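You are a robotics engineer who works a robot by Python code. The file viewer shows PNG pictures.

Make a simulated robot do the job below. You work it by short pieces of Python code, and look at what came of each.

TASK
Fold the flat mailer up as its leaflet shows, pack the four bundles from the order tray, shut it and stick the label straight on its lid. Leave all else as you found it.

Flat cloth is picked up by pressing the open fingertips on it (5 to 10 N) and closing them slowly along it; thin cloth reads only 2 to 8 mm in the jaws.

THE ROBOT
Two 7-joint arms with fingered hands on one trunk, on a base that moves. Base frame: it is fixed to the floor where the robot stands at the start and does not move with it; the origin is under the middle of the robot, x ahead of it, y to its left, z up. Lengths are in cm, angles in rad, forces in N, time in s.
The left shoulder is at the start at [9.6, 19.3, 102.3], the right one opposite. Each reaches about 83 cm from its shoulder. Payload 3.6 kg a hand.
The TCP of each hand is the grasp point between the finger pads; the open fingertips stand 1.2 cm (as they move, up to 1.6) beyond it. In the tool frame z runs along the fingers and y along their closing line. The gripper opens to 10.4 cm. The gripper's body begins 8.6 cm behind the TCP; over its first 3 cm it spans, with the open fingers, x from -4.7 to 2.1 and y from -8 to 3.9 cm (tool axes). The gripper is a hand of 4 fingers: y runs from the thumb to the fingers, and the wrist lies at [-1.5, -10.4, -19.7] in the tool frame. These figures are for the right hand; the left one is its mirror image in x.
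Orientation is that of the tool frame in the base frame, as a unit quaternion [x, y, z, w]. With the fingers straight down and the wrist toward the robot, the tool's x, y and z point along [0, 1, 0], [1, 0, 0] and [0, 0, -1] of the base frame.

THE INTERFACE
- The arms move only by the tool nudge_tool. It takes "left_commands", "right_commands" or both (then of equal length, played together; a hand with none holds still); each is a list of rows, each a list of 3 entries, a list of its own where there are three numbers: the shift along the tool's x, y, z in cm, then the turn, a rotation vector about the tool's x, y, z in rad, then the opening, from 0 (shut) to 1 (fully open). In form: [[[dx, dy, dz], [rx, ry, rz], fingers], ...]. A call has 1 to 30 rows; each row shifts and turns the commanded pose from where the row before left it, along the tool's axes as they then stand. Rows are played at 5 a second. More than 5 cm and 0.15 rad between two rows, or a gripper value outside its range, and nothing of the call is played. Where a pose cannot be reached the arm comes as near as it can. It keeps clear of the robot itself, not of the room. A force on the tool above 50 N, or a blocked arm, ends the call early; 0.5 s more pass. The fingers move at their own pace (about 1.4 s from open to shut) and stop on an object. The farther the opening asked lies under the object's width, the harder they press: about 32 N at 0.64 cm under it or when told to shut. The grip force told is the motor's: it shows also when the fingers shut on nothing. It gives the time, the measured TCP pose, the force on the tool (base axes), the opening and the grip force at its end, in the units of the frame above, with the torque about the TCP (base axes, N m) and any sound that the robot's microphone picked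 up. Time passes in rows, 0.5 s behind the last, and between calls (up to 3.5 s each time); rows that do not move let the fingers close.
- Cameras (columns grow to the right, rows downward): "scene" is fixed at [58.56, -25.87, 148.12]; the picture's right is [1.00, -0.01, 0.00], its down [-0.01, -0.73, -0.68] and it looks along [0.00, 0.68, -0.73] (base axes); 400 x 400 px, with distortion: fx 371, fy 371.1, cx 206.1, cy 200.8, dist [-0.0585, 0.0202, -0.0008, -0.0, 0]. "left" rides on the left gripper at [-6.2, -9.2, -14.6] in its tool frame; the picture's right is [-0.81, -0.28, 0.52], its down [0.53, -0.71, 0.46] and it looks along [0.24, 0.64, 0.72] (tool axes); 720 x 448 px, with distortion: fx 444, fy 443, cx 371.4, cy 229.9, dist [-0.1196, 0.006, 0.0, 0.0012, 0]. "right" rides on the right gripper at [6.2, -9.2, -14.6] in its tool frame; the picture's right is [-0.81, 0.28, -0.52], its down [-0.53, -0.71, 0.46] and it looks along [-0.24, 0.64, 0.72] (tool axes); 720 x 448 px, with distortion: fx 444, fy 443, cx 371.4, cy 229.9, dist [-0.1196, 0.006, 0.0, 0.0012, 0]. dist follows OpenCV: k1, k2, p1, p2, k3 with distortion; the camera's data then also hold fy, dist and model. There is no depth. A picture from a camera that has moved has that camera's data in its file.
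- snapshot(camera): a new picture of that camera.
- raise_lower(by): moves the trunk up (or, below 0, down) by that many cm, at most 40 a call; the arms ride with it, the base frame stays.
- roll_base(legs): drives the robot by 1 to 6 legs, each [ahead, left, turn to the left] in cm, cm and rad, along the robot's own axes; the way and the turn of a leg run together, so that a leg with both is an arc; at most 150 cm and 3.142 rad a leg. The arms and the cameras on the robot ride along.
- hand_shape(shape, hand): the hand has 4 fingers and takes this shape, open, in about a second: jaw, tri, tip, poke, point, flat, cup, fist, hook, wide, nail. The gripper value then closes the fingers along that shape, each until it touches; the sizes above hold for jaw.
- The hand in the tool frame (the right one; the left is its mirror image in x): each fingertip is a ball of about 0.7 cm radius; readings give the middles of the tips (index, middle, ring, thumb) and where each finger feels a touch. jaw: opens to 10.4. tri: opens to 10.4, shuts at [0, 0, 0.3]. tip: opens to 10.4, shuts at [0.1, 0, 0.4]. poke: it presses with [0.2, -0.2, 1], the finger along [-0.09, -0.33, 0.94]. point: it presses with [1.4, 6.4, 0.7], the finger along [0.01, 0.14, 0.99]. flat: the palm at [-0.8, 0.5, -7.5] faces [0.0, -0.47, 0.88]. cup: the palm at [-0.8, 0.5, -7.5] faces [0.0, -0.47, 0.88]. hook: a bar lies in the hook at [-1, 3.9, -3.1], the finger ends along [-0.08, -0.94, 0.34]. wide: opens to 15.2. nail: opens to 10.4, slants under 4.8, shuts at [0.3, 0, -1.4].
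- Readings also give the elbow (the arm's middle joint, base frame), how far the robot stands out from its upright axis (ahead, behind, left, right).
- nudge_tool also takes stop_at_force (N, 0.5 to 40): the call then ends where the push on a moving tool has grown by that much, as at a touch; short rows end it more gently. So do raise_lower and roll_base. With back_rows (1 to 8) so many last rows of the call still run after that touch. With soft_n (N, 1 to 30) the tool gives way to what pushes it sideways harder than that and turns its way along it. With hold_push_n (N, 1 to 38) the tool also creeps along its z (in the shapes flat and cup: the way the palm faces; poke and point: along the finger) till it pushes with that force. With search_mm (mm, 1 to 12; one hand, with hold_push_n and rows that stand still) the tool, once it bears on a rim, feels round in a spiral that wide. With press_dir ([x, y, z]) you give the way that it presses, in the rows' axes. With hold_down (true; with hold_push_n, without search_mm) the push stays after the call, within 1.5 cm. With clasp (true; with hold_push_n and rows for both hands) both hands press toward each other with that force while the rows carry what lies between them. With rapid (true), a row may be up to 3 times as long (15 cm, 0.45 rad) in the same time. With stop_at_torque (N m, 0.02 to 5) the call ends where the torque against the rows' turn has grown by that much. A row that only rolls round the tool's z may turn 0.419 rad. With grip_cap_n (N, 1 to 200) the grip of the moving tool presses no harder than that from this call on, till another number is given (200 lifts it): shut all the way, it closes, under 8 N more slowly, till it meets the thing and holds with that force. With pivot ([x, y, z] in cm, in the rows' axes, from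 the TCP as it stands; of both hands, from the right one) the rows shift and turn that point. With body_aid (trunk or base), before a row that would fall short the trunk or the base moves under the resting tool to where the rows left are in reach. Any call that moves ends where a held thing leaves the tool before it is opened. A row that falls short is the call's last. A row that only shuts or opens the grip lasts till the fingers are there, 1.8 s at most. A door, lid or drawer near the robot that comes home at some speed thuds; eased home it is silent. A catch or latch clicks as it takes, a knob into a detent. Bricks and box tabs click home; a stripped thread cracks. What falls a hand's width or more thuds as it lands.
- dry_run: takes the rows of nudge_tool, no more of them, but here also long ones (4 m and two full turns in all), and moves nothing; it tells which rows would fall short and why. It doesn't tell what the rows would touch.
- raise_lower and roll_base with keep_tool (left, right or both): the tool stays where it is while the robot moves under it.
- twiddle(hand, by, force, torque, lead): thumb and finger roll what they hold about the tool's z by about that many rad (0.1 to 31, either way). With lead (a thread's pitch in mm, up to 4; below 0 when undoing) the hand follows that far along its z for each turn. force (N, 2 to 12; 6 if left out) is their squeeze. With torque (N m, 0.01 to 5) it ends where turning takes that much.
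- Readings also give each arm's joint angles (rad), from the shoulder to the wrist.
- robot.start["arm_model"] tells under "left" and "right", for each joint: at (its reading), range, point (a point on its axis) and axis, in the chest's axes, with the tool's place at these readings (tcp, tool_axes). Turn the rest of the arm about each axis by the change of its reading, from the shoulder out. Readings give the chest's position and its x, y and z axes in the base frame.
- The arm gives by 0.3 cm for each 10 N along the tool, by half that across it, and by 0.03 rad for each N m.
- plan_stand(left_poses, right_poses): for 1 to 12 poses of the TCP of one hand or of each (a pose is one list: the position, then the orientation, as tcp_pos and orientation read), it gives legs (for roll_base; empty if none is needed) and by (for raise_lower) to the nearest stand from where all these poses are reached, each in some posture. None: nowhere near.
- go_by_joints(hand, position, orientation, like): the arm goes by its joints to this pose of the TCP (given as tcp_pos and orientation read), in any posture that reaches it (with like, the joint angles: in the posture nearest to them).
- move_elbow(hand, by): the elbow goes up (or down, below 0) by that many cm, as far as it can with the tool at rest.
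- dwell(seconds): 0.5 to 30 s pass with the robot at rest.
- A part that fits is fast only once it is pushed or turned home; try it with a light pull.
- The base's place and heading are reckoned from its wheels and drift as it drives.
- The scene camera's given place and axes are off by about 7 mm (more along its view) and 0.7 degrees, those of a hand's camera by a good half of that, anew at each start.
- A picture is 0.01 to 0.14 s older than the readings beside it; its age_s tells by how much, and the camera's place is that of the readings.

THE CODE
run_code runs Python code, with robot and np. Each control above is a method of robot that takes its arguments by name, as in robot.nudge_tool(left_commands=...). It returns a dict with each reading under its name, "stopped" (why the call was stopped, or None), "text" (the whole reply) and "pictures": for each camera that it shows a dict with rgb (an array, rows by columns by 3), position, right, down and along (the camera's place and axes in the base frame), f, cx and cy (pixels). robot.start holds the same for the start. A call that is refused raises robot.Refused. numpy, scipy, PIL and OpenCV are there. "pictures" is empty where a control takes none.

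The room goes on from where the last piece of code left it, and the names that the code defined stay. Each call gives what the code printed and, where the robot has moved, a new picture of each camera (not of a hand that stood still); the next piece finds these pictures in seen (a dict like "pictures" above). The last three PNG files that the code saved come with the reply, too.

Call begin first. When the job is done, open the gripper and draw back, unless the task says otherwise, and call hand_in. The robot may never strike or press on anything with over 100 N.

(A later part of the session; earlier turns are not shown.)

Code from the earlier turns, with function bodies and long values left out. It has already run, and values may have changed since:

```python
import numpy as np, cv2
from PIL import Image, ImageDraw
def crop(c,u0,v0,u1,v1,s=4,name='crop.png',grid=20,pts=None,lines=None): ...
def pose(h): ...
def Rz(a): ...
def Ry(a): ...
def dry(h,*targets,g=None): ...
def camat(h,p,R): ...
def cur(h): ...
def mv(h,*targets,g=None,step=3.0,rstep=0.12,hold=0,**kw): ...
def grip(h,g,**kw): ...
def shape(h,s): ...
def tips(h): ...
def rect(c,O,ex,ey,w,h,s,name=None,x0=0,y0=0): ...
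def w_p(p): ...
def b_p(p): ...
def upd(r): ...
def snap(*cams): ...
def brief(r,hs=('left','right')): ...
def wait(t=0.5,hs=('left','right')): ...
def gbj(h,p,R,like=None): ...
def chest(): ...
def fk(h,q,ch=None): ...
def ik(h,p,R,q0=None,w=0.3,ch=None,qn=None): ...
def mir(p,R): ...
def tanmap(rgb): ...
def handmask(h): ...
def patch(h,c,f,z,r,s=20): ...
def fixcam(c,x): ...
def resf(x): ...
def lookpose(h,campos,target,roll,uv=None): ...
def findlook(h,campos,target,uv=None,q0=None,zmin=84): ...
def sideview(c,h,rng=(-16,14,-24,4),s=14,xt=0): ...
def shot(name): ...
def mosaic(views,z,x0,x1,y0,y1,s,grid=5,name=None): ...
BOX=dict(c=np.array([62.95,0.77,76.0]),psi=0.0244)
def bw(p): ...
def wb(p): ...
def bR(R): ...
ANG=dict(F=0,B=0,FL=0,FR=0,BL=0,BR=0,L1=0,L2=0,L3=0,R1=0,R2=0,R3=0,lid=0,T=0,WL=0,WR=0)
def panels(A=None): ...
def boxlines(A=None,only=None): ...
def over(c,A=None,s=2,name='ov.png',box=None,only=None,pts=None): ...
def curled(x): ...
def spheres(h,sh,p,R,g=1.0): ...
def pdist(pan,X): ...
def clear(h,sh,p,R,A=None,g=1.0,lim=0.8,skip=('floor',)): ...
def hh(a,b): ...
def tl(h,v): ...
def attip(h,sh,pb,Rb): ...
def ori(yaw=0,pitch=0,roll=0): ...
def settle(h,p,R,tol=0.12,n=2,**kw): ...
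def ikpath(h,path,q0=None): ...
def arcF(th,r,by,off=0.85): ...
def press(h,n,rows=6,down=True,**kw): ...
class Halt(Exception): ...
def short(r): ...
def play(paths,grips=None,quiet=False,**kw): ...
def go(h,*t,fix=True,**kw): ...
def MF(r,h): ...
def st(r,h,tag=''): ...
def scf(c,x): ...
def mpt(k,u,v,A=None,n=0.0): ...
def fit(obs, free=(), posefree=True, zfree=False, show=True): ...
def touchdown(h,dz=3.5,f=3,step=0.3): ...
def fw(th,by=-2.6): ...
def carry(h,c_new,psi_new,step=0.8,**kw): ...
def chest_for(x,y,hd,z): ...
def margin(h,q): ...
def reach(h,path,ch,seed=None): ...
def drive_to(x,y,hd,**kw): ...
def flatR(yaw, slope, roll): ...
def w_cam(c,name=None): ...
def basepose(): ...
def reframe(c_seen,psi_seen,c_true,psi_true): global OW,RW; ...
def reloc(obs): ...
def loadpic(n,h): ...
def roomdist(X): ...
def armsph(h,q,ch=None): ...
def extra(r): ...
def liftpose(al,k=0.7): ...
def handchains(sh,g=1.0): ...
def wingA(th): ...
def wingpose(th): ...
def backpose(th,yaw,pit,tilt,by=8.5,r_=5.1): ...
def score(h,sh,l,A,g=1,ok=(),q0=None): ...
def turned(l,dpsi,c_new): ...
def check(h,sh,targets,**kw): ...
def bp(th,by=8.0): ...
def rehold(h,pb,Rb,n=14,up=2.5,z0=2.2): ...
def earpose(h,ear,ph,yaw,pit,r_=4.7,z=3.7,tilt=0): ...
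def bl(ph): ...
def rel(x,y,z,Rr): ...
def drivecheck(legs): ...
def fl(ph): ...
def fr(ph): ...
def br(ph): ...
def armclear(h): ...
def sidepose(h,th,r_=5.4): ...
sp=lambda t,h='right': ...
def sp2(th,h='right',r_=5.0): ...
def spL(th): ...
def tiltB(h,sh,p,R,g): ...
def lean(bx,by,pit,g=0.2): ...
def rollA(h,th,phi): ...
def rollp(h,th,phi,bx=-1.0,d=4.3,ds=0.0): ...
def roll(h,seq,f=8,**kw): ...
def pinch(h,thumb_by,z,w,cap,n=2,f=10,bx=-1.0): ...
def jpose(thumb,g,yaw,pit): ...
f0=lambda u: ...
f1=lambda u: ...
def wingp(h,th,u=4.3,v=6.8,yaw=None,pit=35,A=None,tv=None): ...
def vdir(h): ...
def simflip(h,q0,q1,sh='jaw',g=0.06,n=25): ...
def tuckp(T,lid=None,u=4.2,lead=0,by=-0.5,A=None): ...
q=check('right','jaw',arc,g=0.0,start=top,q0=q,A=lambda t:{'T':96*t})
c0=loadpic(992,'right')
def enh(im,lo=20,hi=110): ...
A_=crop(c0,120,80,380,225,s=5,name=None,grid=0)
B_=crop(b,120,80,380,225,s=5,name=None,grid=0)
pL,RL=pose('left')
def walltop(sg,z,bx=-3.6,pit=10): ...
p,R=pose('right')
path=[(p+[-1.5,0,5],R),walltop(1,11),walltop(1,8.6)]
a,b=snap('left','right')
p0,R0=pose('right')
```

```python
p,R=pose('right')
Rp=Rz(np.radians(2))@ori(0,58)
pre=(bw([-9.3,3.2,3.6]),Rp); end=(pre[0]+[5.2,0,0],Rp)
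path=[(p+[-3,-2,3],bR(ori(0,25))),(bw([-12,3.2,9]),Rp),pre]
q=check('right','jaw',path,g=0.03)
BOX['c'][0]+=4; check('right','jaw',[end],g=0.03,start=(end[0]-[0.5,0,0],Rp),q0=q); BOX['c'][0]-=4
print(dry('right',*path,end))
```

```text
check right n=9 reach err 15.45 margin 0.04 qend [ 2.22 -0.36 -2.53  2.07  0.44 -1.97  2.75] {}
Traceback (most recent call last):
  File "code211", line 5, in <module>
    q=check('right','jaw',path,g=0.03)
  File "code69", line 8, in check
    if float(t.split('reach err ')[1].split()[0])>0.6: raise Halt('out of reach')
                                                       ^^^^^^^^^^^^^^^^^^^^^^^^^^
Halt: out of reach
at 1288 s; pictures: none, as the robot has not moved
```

```python
p,R=pose('right')
Rp=bR(ori(0,5))
def fwall(z,by=4.6): return bw([-6.95,by,z])-Rp@np.array([0,0,0.35]),Rp
path=[(p+[-1,-2,2],R),fwall(9),fwall(4.9)]
q=check('right','jaw',path,g=0.22)
go('right',*path[:2],g=0.22); go('right',path[2],step=1.0,stop_at_force=5)
grip('right',0.0,grip_cap_n=15)
a,b=snap('left','right'); over(a,s=2,name='a.png'); over(b,s=2,name='b.png'); print(wb(tips('right')))
```

```text
check right n=7 reach err 0.00 margin 0.04 qend [ 1.49  0.27 -1.48  2.19  0.24 -1.87  1.5 ] {}
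  right at [50.77  6.   85.29] err [ 0.01 -0.04 -0.11] F=[ 0.13  0.06 -0.3 ] q=[ 1.41  0.21 -1.29  2.24  0.21 -2.01  1.32]
  right at [50.83  6.07 81.25] err [ 0.06  0.04 -0.05] F=[ 0.17  0.47 -0.3 ] q=[ 1.35  0.26 -1.37  2.2   0.14 -1.89  1.35]
t=1293.4 stop=None
  right p=[50.82  6.08 81.27] F=[-1.05 -0.58 -0.4 ] T=[0.01 0.01 0.04] w=0.01 gf=14.6
  ! left_mean force: [0.15, -0.22, -0.11]
  ! right_mean force: [0.07, -0.02, 0.65]
  ! right_touch: [[0.62, 0.02, 0.47], [-1.09, -0.01, 0.39], [-2.76, 0.03, 0.04], [0.01, -0.33, 0.34]]
  ! stops so far: 1
[[-6.41  5.35  4.75]
 [-6.24  3.52  4.88]
 [-6.28  1.74  5.37]
 [-7.73  4.65  4.87]]
at 1293 s; pictures: scene, right, a.png, b.png
```

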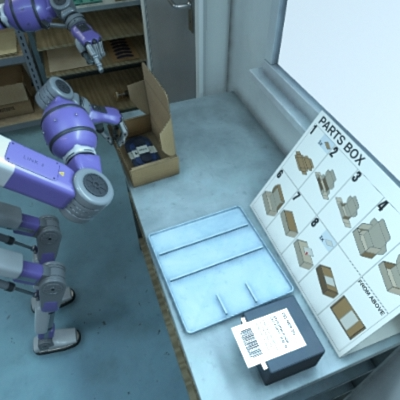

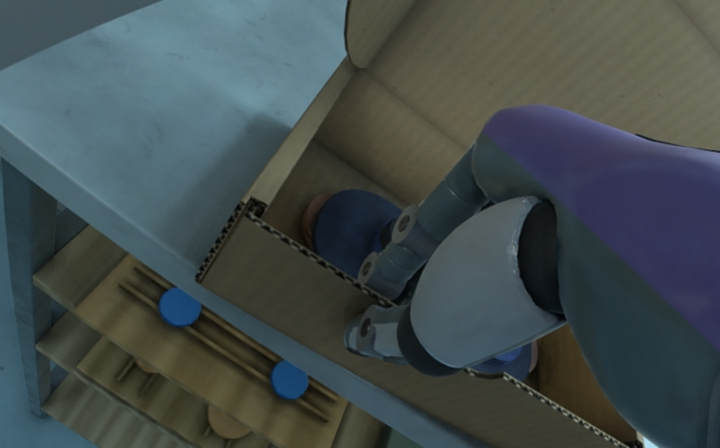

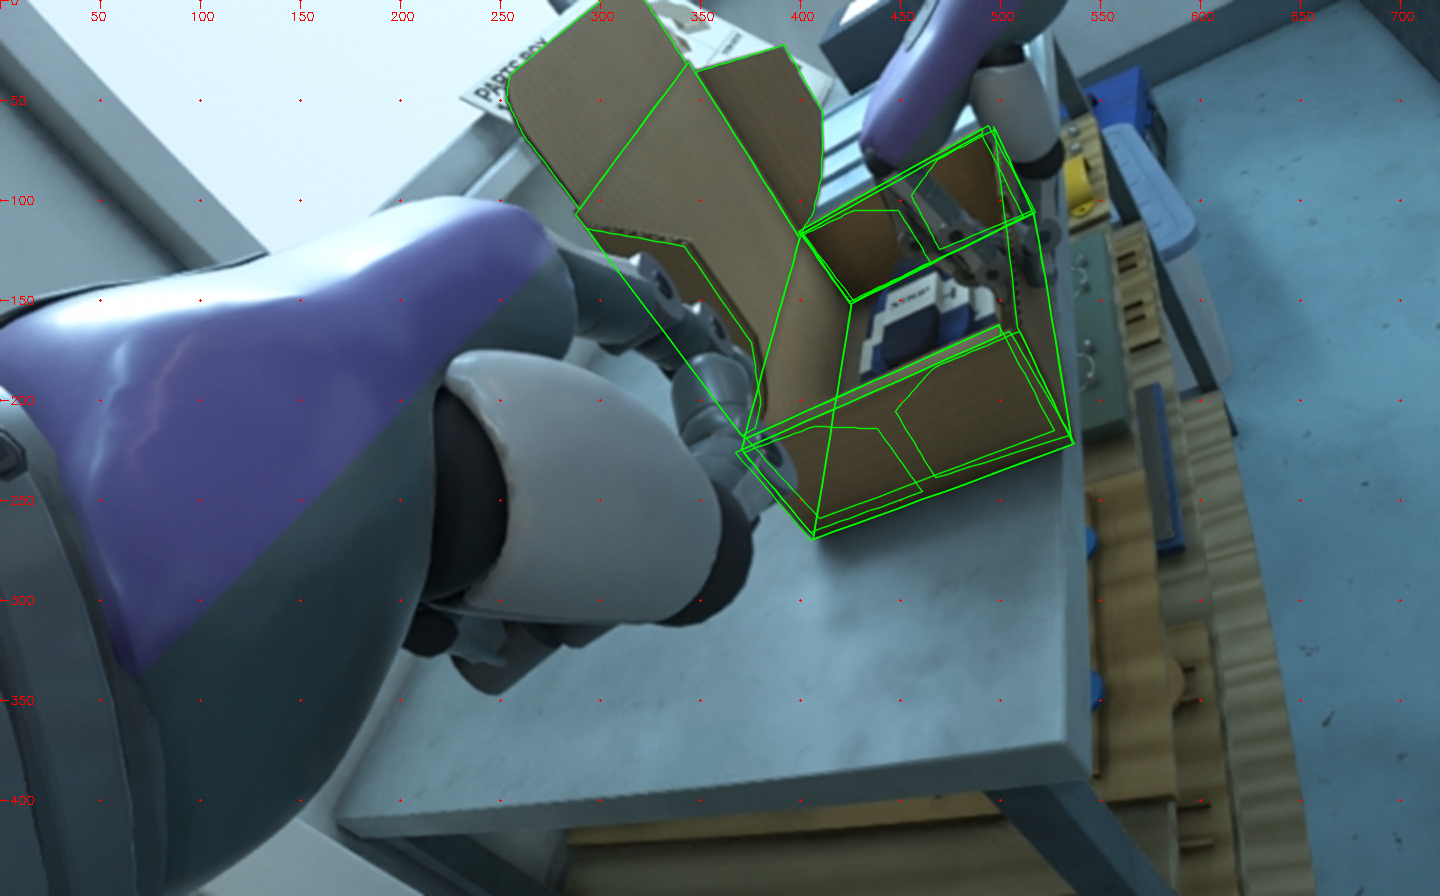

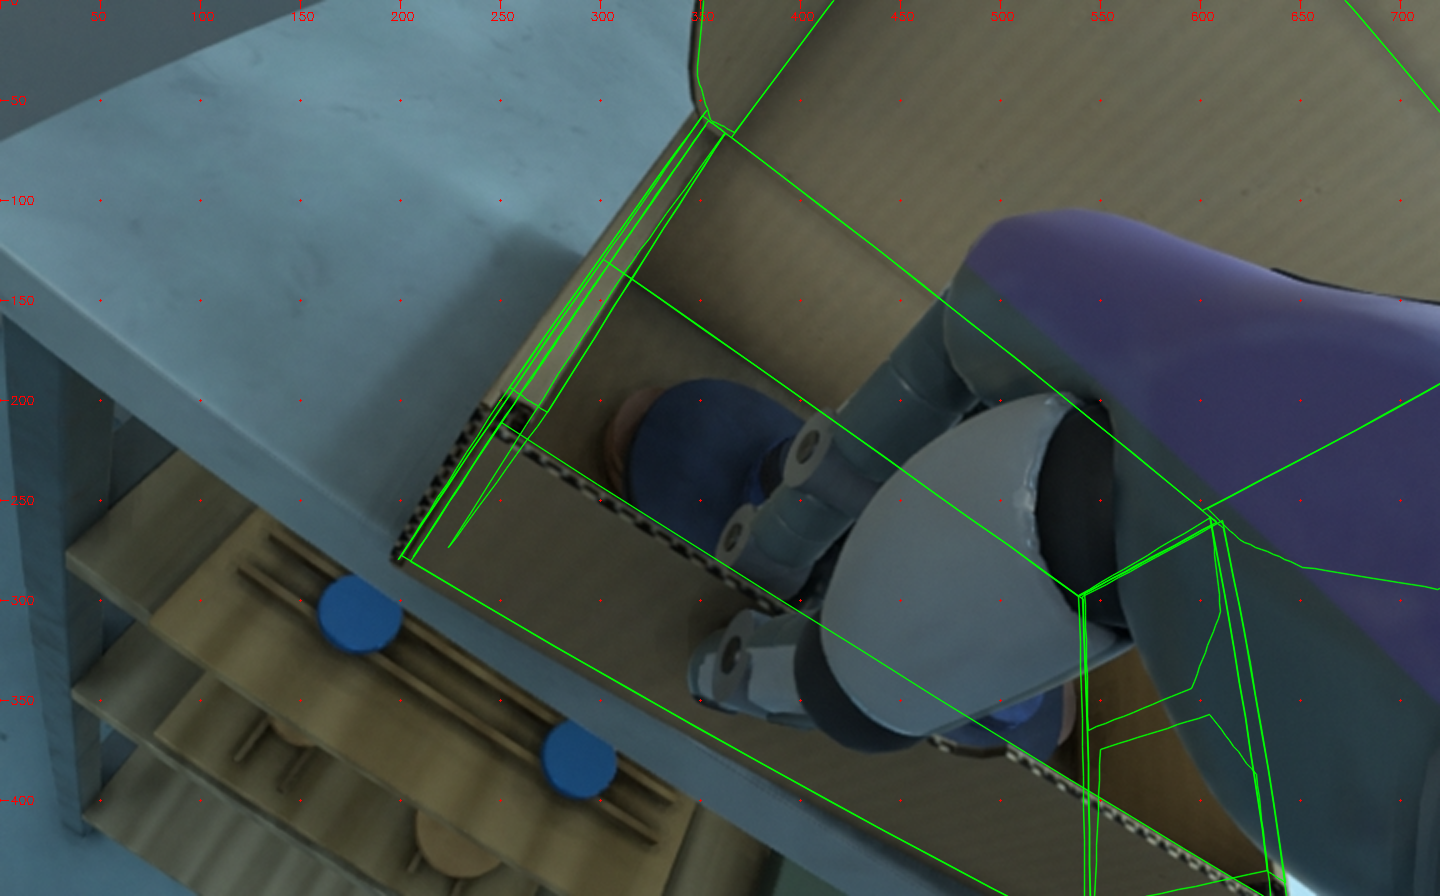

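```python
p,R=pose('right'); pb=wb(p); Rb=Rz(-BOX['psi'])@R
BOX['c']=np.array([61.9,1.4,76.05]); BOX['psi']=np.radians(1.6)
r=mv('right',(bw(pb),bR(Rb)),step=0.4,quiet=True,stop_at_force=8); st(r,'right','drag')
a,b,s=snap('left','right','scene'); over(a,s=2,name='a.png'); over(b,s=2,name='b.png')
```

```text
drag tip [-6.54  5.04  4.78] F [-1.37 -0.58  2.3 ] touch [[0.38, -0.03, 0.34], [-1.05, -0.05, 0.37], [-2.79, 0.0, -0.01], [-0.13, -0.31, 0.25]] | None []
at 1296 s; pictures: scene, right, a.png, b.png
```

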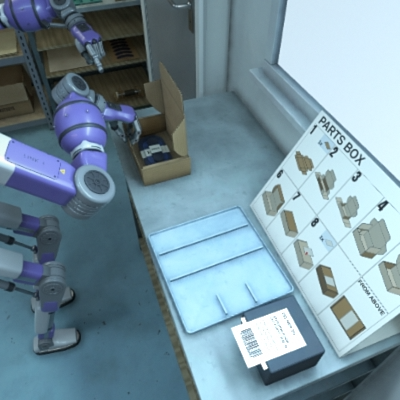

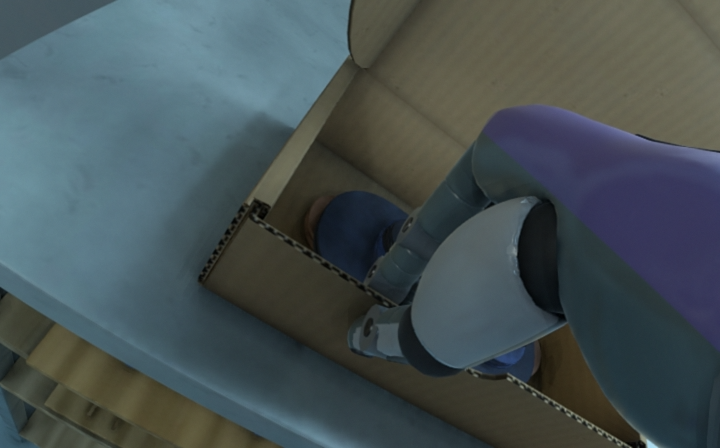

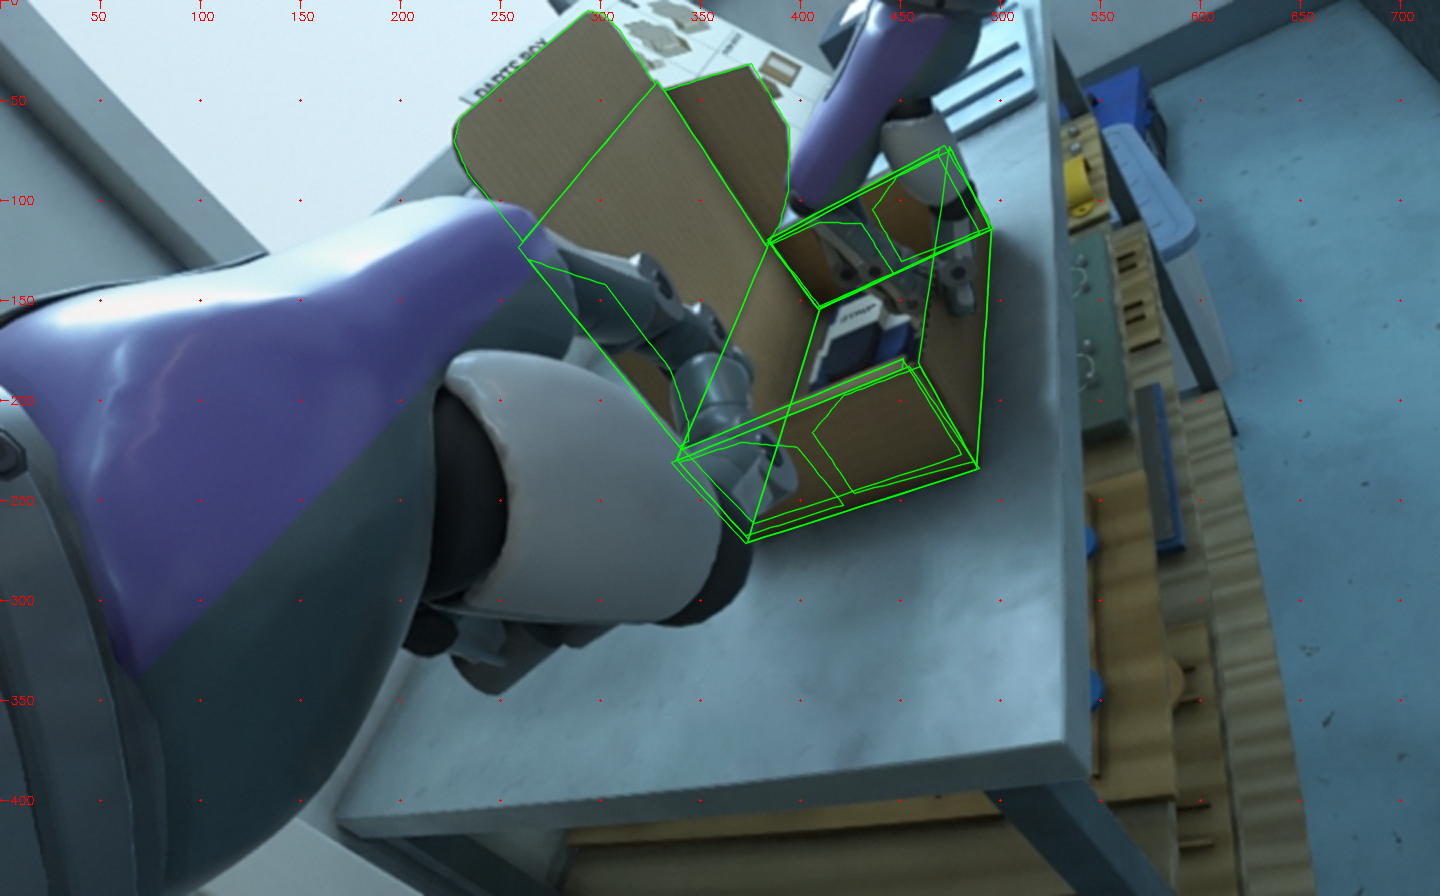

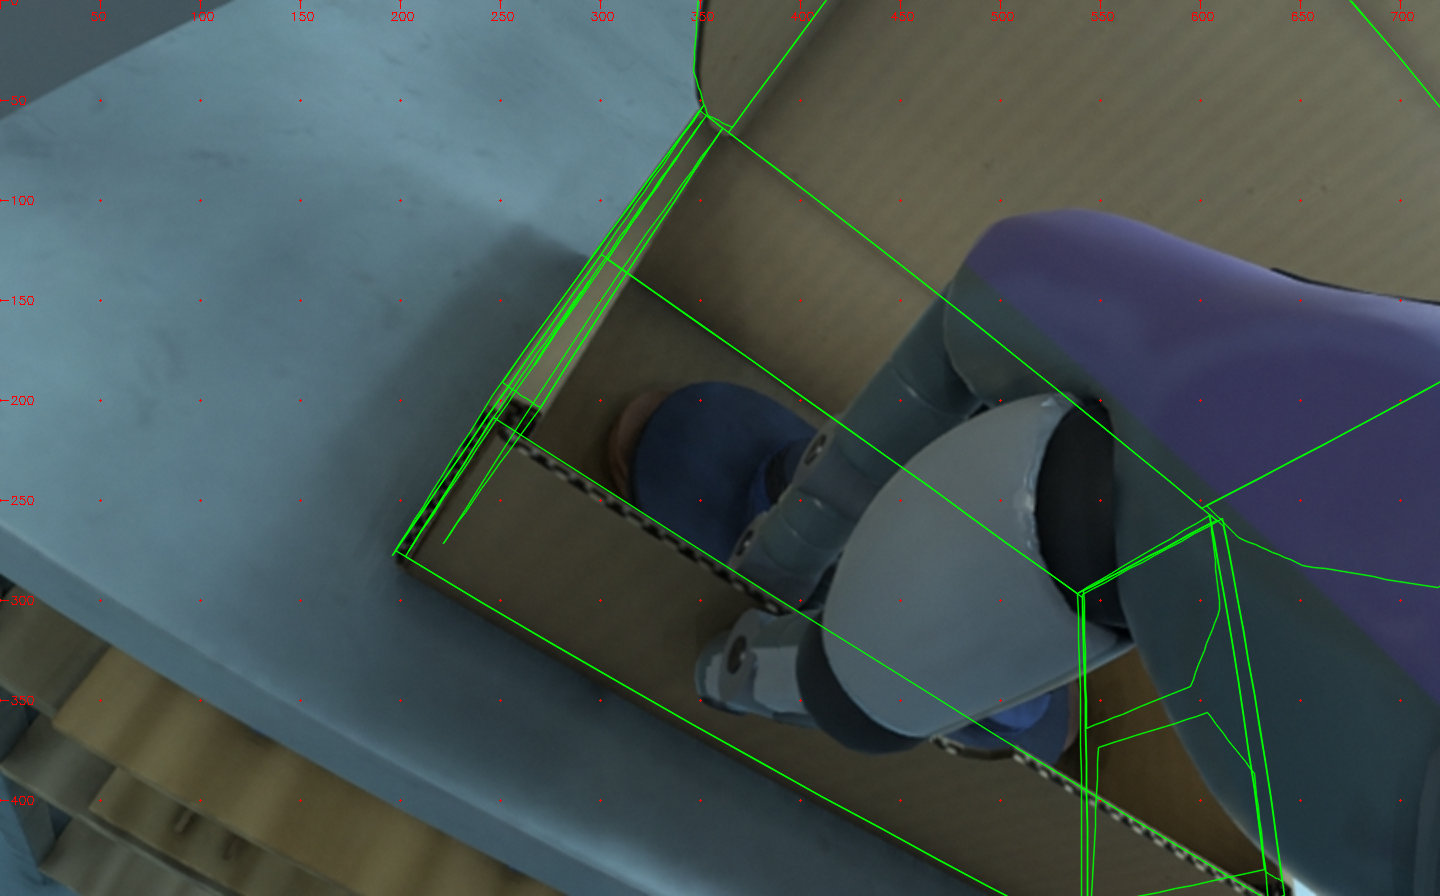

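```python
grip('right',0.22)
p,R=pose('right')
top=tuckp(0,lead=10); above=(top[0]+[-0.4,0,4],top[1])
path=[(p+[0,0,5],R),(bw([-4,-1,18]),bR(ori(0,15))),(bw([-1,-1,27.5]),bR(ori(0,18))),above]
q=check('right','jaw',path,g=0.22)
pL,RL=pose('left'); obsL=(pL+[11,-2,1.5],Rz(np.radians(-8))@RL)
check('left','point',[obsL])
go('right',*path); go('left',obsL)
a,b,s=snap('left','right','scene'); over(a,s=2,name='a.png'); over(b,s=2,name='b.png')
arc=[tuckp(T,lead=l) for T,l in ((10,15),(20,18),(35,12),(50,5),(65,-2),(80,-9),(97,-16))]
print(dry('right',top,*arc))
```

```text
t=1297.5 stop=None
  right p=[54.87  5.8  81.09] F=[-0.35 -0.09  1.6 ] T=[-0.01 -0.01  0.03] w=2.34 gf=0.0
  ! left_mean force: [0.16, -0.01, 0.01]
  ! right_mean force: [-0.04, -0.48, 1.14]
  ! stops so far: 1
check right n=14 reach err 0.00 margin 0.04 qend [ 1.94  0.33 -1.09  1.91  0.63 -1.81  1.18] {}
check left n=5 reach err 0.00 margin 0.53 qend [ 1.2   1.   -0.32  1.43  1.98 -1.48 -1.14] {}
  right at [ 66.72   1.09 103.55] err [-0.23  0.04 -0.21] F=[-0.33 -0.63  1.  ] q=[ 1.97  0.36 -1.13  1.93  0.66 -1.78  1.21]
  left at [62.01 30.22 92.07] err [-0.    0.08 -0.06] F=[0.76 0.05 0.6 ] q=[ 1.22  1.03 -0.37  1.43  2.01 -1.45 -1.15]
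every row is in reach
right fingertips at the last pose, as now bent (base frame): [[45.9, 61.8, 96.3], [46.6, 60.2, 96.4], [46.8, 58.5, 96.5], [45.7, 61.1, 92.5]]
at 1304 s; pictures: scene, right, left, a.png, b.png
```

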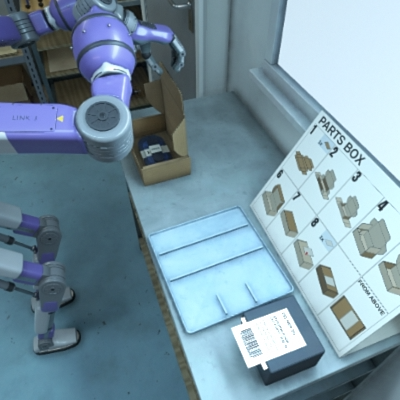

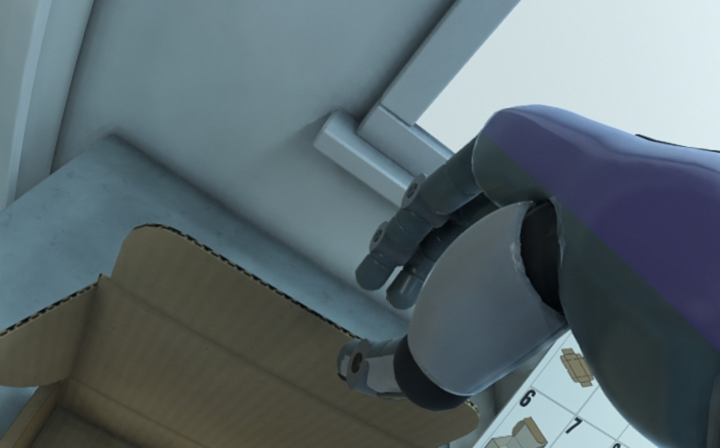

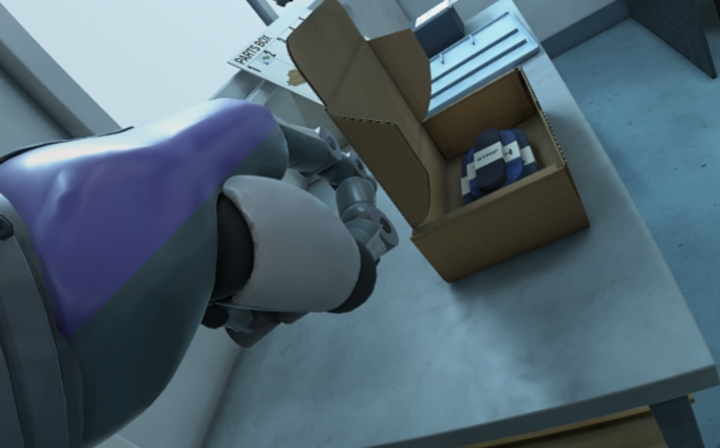

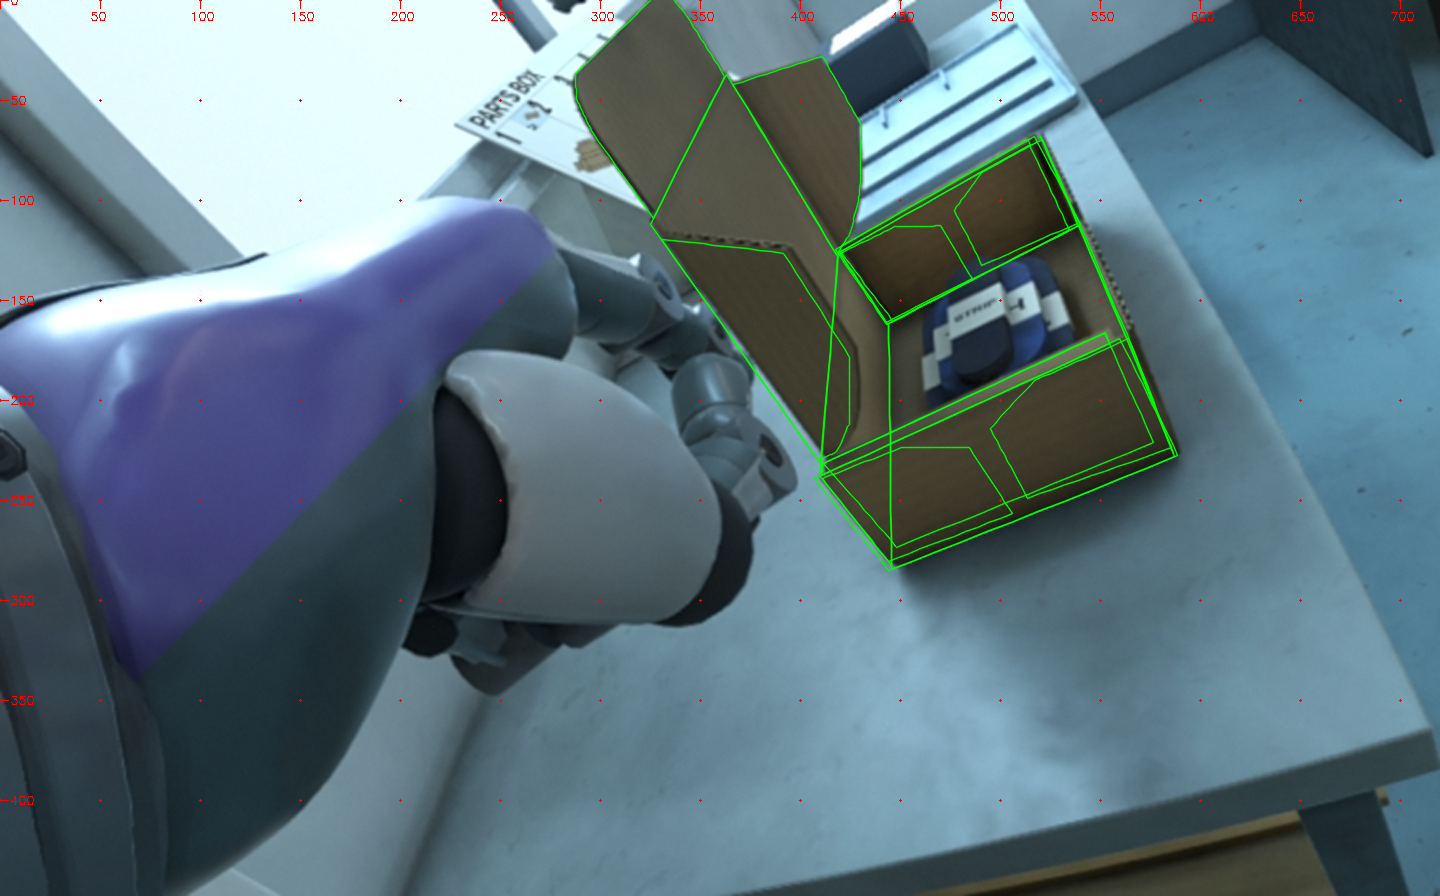

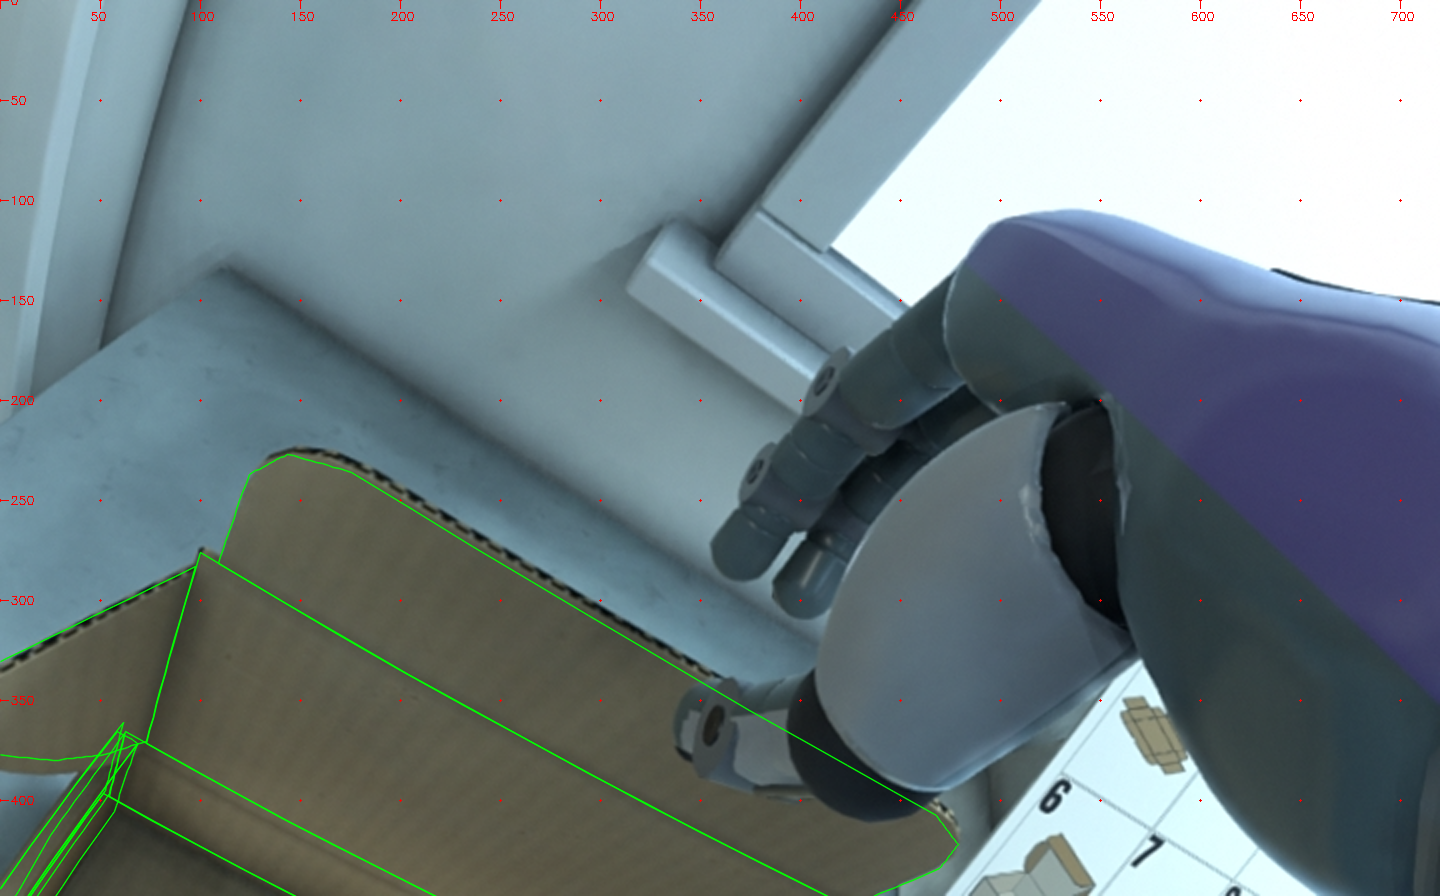

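```python
pL,RL=pose('left'); obsL=(pL+[0,0,2],bR(ori(-78,31)))
check('left','point',[obsL]); go('left',obsL)
go('right',top,step=1.0,stop_at_force=4)
grip('right',0.0,grip_cap_n=25)
a,b,s=snap('left','right','scene'); over(a,s=2,name='a.png'); over(b,s=2,name='b.png'); print(wb(tips('right')))
```

```text
check left n=2 reach err 0.00 margin 0.50 qend [ 1.19  0.99 -0.29  1.33  2.16 -1.51 -1.26] {}
  left at [62.03 30.15 93.98] err [ 0.03 -0.07 -0.09] F=[-0.54 -0.02 -0.2 ] q=[ 1.19  0.99 -0.29  1.32  2.15 -1.51 -1.25]
  right at [67.35  1.01 99.69] err [ 0.   -0.04 -0.07] F=[ 0.28 -0.1   0.8 ] q=[ 1.89  0.37 -1.17  1.93  0.58 -1.73  1.23]
t=1308.9 stop=None
  right p=[67.34  0.99 99.65] F=[-0.39 -0.5   0.  ] T=[-0.05  0.02  0.06] w=0.00 gf=25.7
  ! left_mean force: [-0.15, -0.18, -0.27]
  ! right_mean force: [0.01, -0.05, 0.61]
  ! right_touch: [[0.7, 0.11, 0.35], [-0.93, 0.02, 0.25], [-2.69, -0.04, -0.12], [0.03, -0.3, 0.26]]
  ! stops so far: 1
[[ 5.98  0.17 23.32]
 [ 5.99 -1.62 23.42]
 [ 5.94 -3.26 23.65]
 [ 4.83 -0.5  23.26]]
at 1309 s; pictures: scene, right, left, a.png, b.png
```

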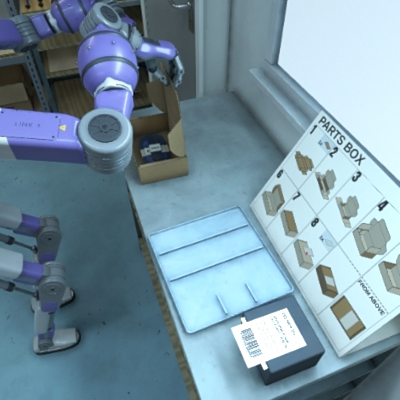

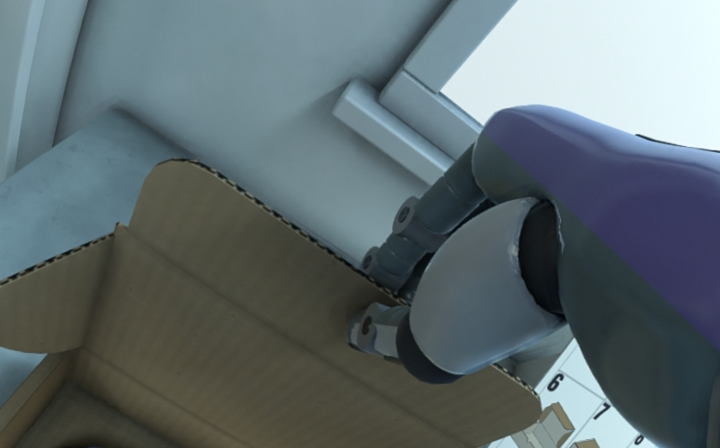

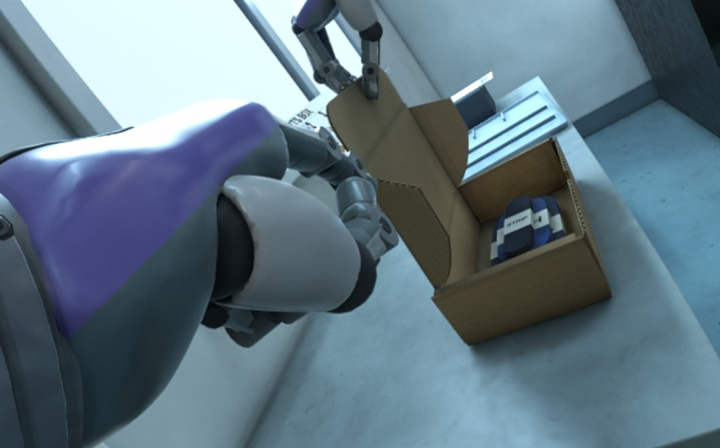

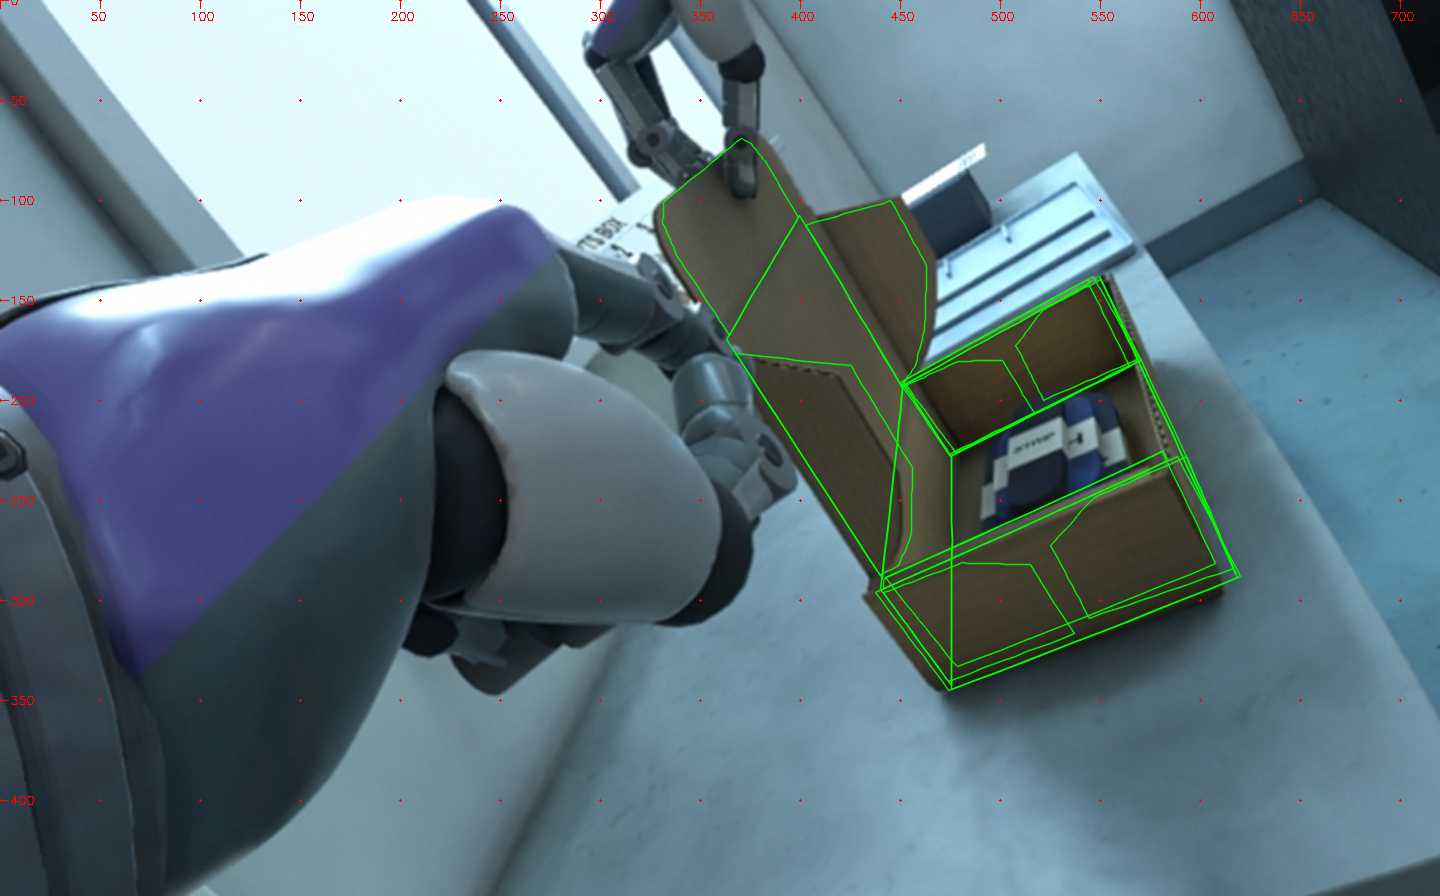

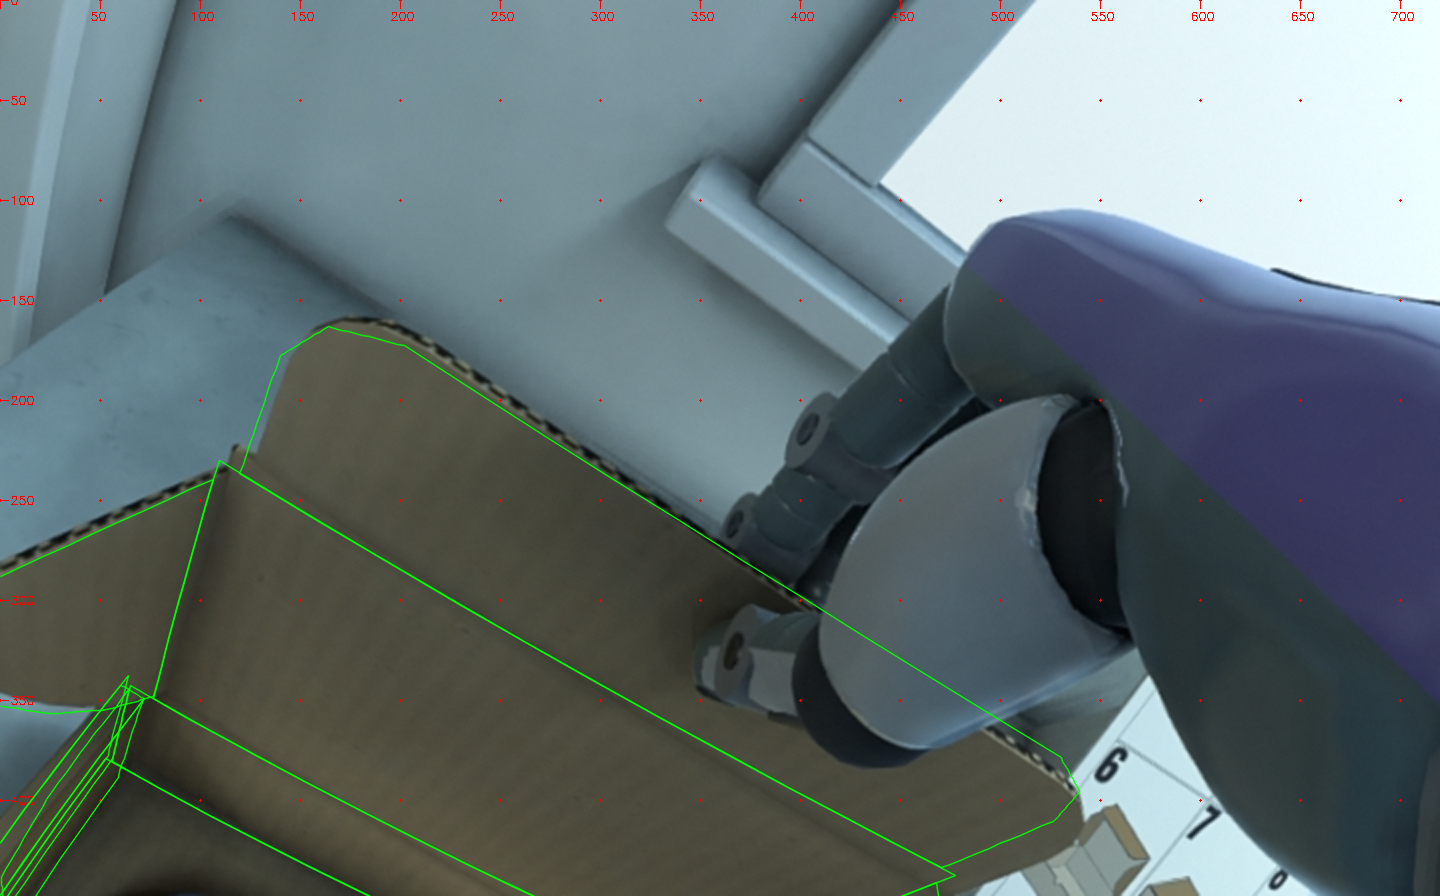

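```python
obs=[(a,('L1',0,-6.78,-0.15),(611,297)),(a,('L1',0,6.78,-0.15),(469,344)),(a,('F',6.3,-11),(556,138)),(a,('WR',5.4,10.5),(450,98)),(a,('WL',5.4,10.5),(418,188)),(a,('L1',6.5,6.78,-0.15),(431,297)),(b,('lid',12.9,10.2),(118,223))]
fit(obs,free=['lid'])
p0,R0=pose('right'); pin=wb(p0+R0@[0,0,0.3]); o,U,V,N,_=panels()['T']; print('pinch u,v,n',(pin-o)@U,(pin-o)@V,(pin-o)@N)
UP,VP=(pin-o)@U,(pin-o)@V; R0b=Rz(-BOX['psi'])@R0; ang0=ANG['B']-90+ANG['lid']
def tuckq(T,lead,dl=0,du=0):
    A=dict(ANG); A['T']=T; A['lid']=ANG['lid']+dl; o,U,V,N,_=panels(A)['T']
    Rw=bR(Ry(-np.radians(T+dl+lead-10))@R0b); return bw(o+(UP+du)*U+VP*V)-Rw@np.array([0,0,0.3]),Rw
print(tuckq(0,10)[0]-p0)
for T,l in ((12,16),(24,18),(36,14)):
    r=mv('right',tuckq(T,l),step=0.4,rstep=0.06,quiet=True,stop_at_force=22); st(r,'right',str(T)); print('   T',r['right_torque'])
    if r['stopped']: break
a,b,s=snap('left','right','scene'); over(a,A={'T':36},s=2,name='a.png'); over(b,A={'T':36},s=2,name='b.png')
```

```text
fit c [61.89  1.65 76.05] psi -1.64 deg {'lid': np.float64(3.2)} res [ 3.4 -0.6 -1.1  2.8 -1.1 -1.1  0.2 -0.9 -1.1  0.1 -0.4  0.5  0.1  0.8]
pinch u,v,n 4.140594614017288 -0.4941476404102911 -0.07214166981751774
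[-0.07  0.   -0.  ]
12 tip [ 5.08  0.33 23.45] F [-1.04  0.37 -0.1 ] touch [[0.67, 0.06, 0.26], [-0.95, -0.05, 0.24], [-2.67, -0.06, -0.18], [0.16, -0.18, 0.29]] | None []
   T [-0.06  0.12  0.04]
24 tip [ 4.15  0.11 23.19] F [-1.6  -0.92  4.2 ] touch [[0.77, 0.31, 0.38], [-0.96, 0.08, 0.2], [-2.7, 0.05, -0.22], [-0.04, -0.32, 0.4]] | None []
   T [-0.1   0.2   0.02]
36 tip [ 3.53  0.17 22.97] F [-2.51 -0.81  8.9 ] touch [[0.76, 0.25, 0.3], [-1.03, 0.14, 0.17], [-2.72, 0.16, -0.17], [0.01, -0.27, 0.31]] | None []
   T [-0.08  0.11  0.02]
at 1313 s; pictures: scene, right, a.png, b.png
```

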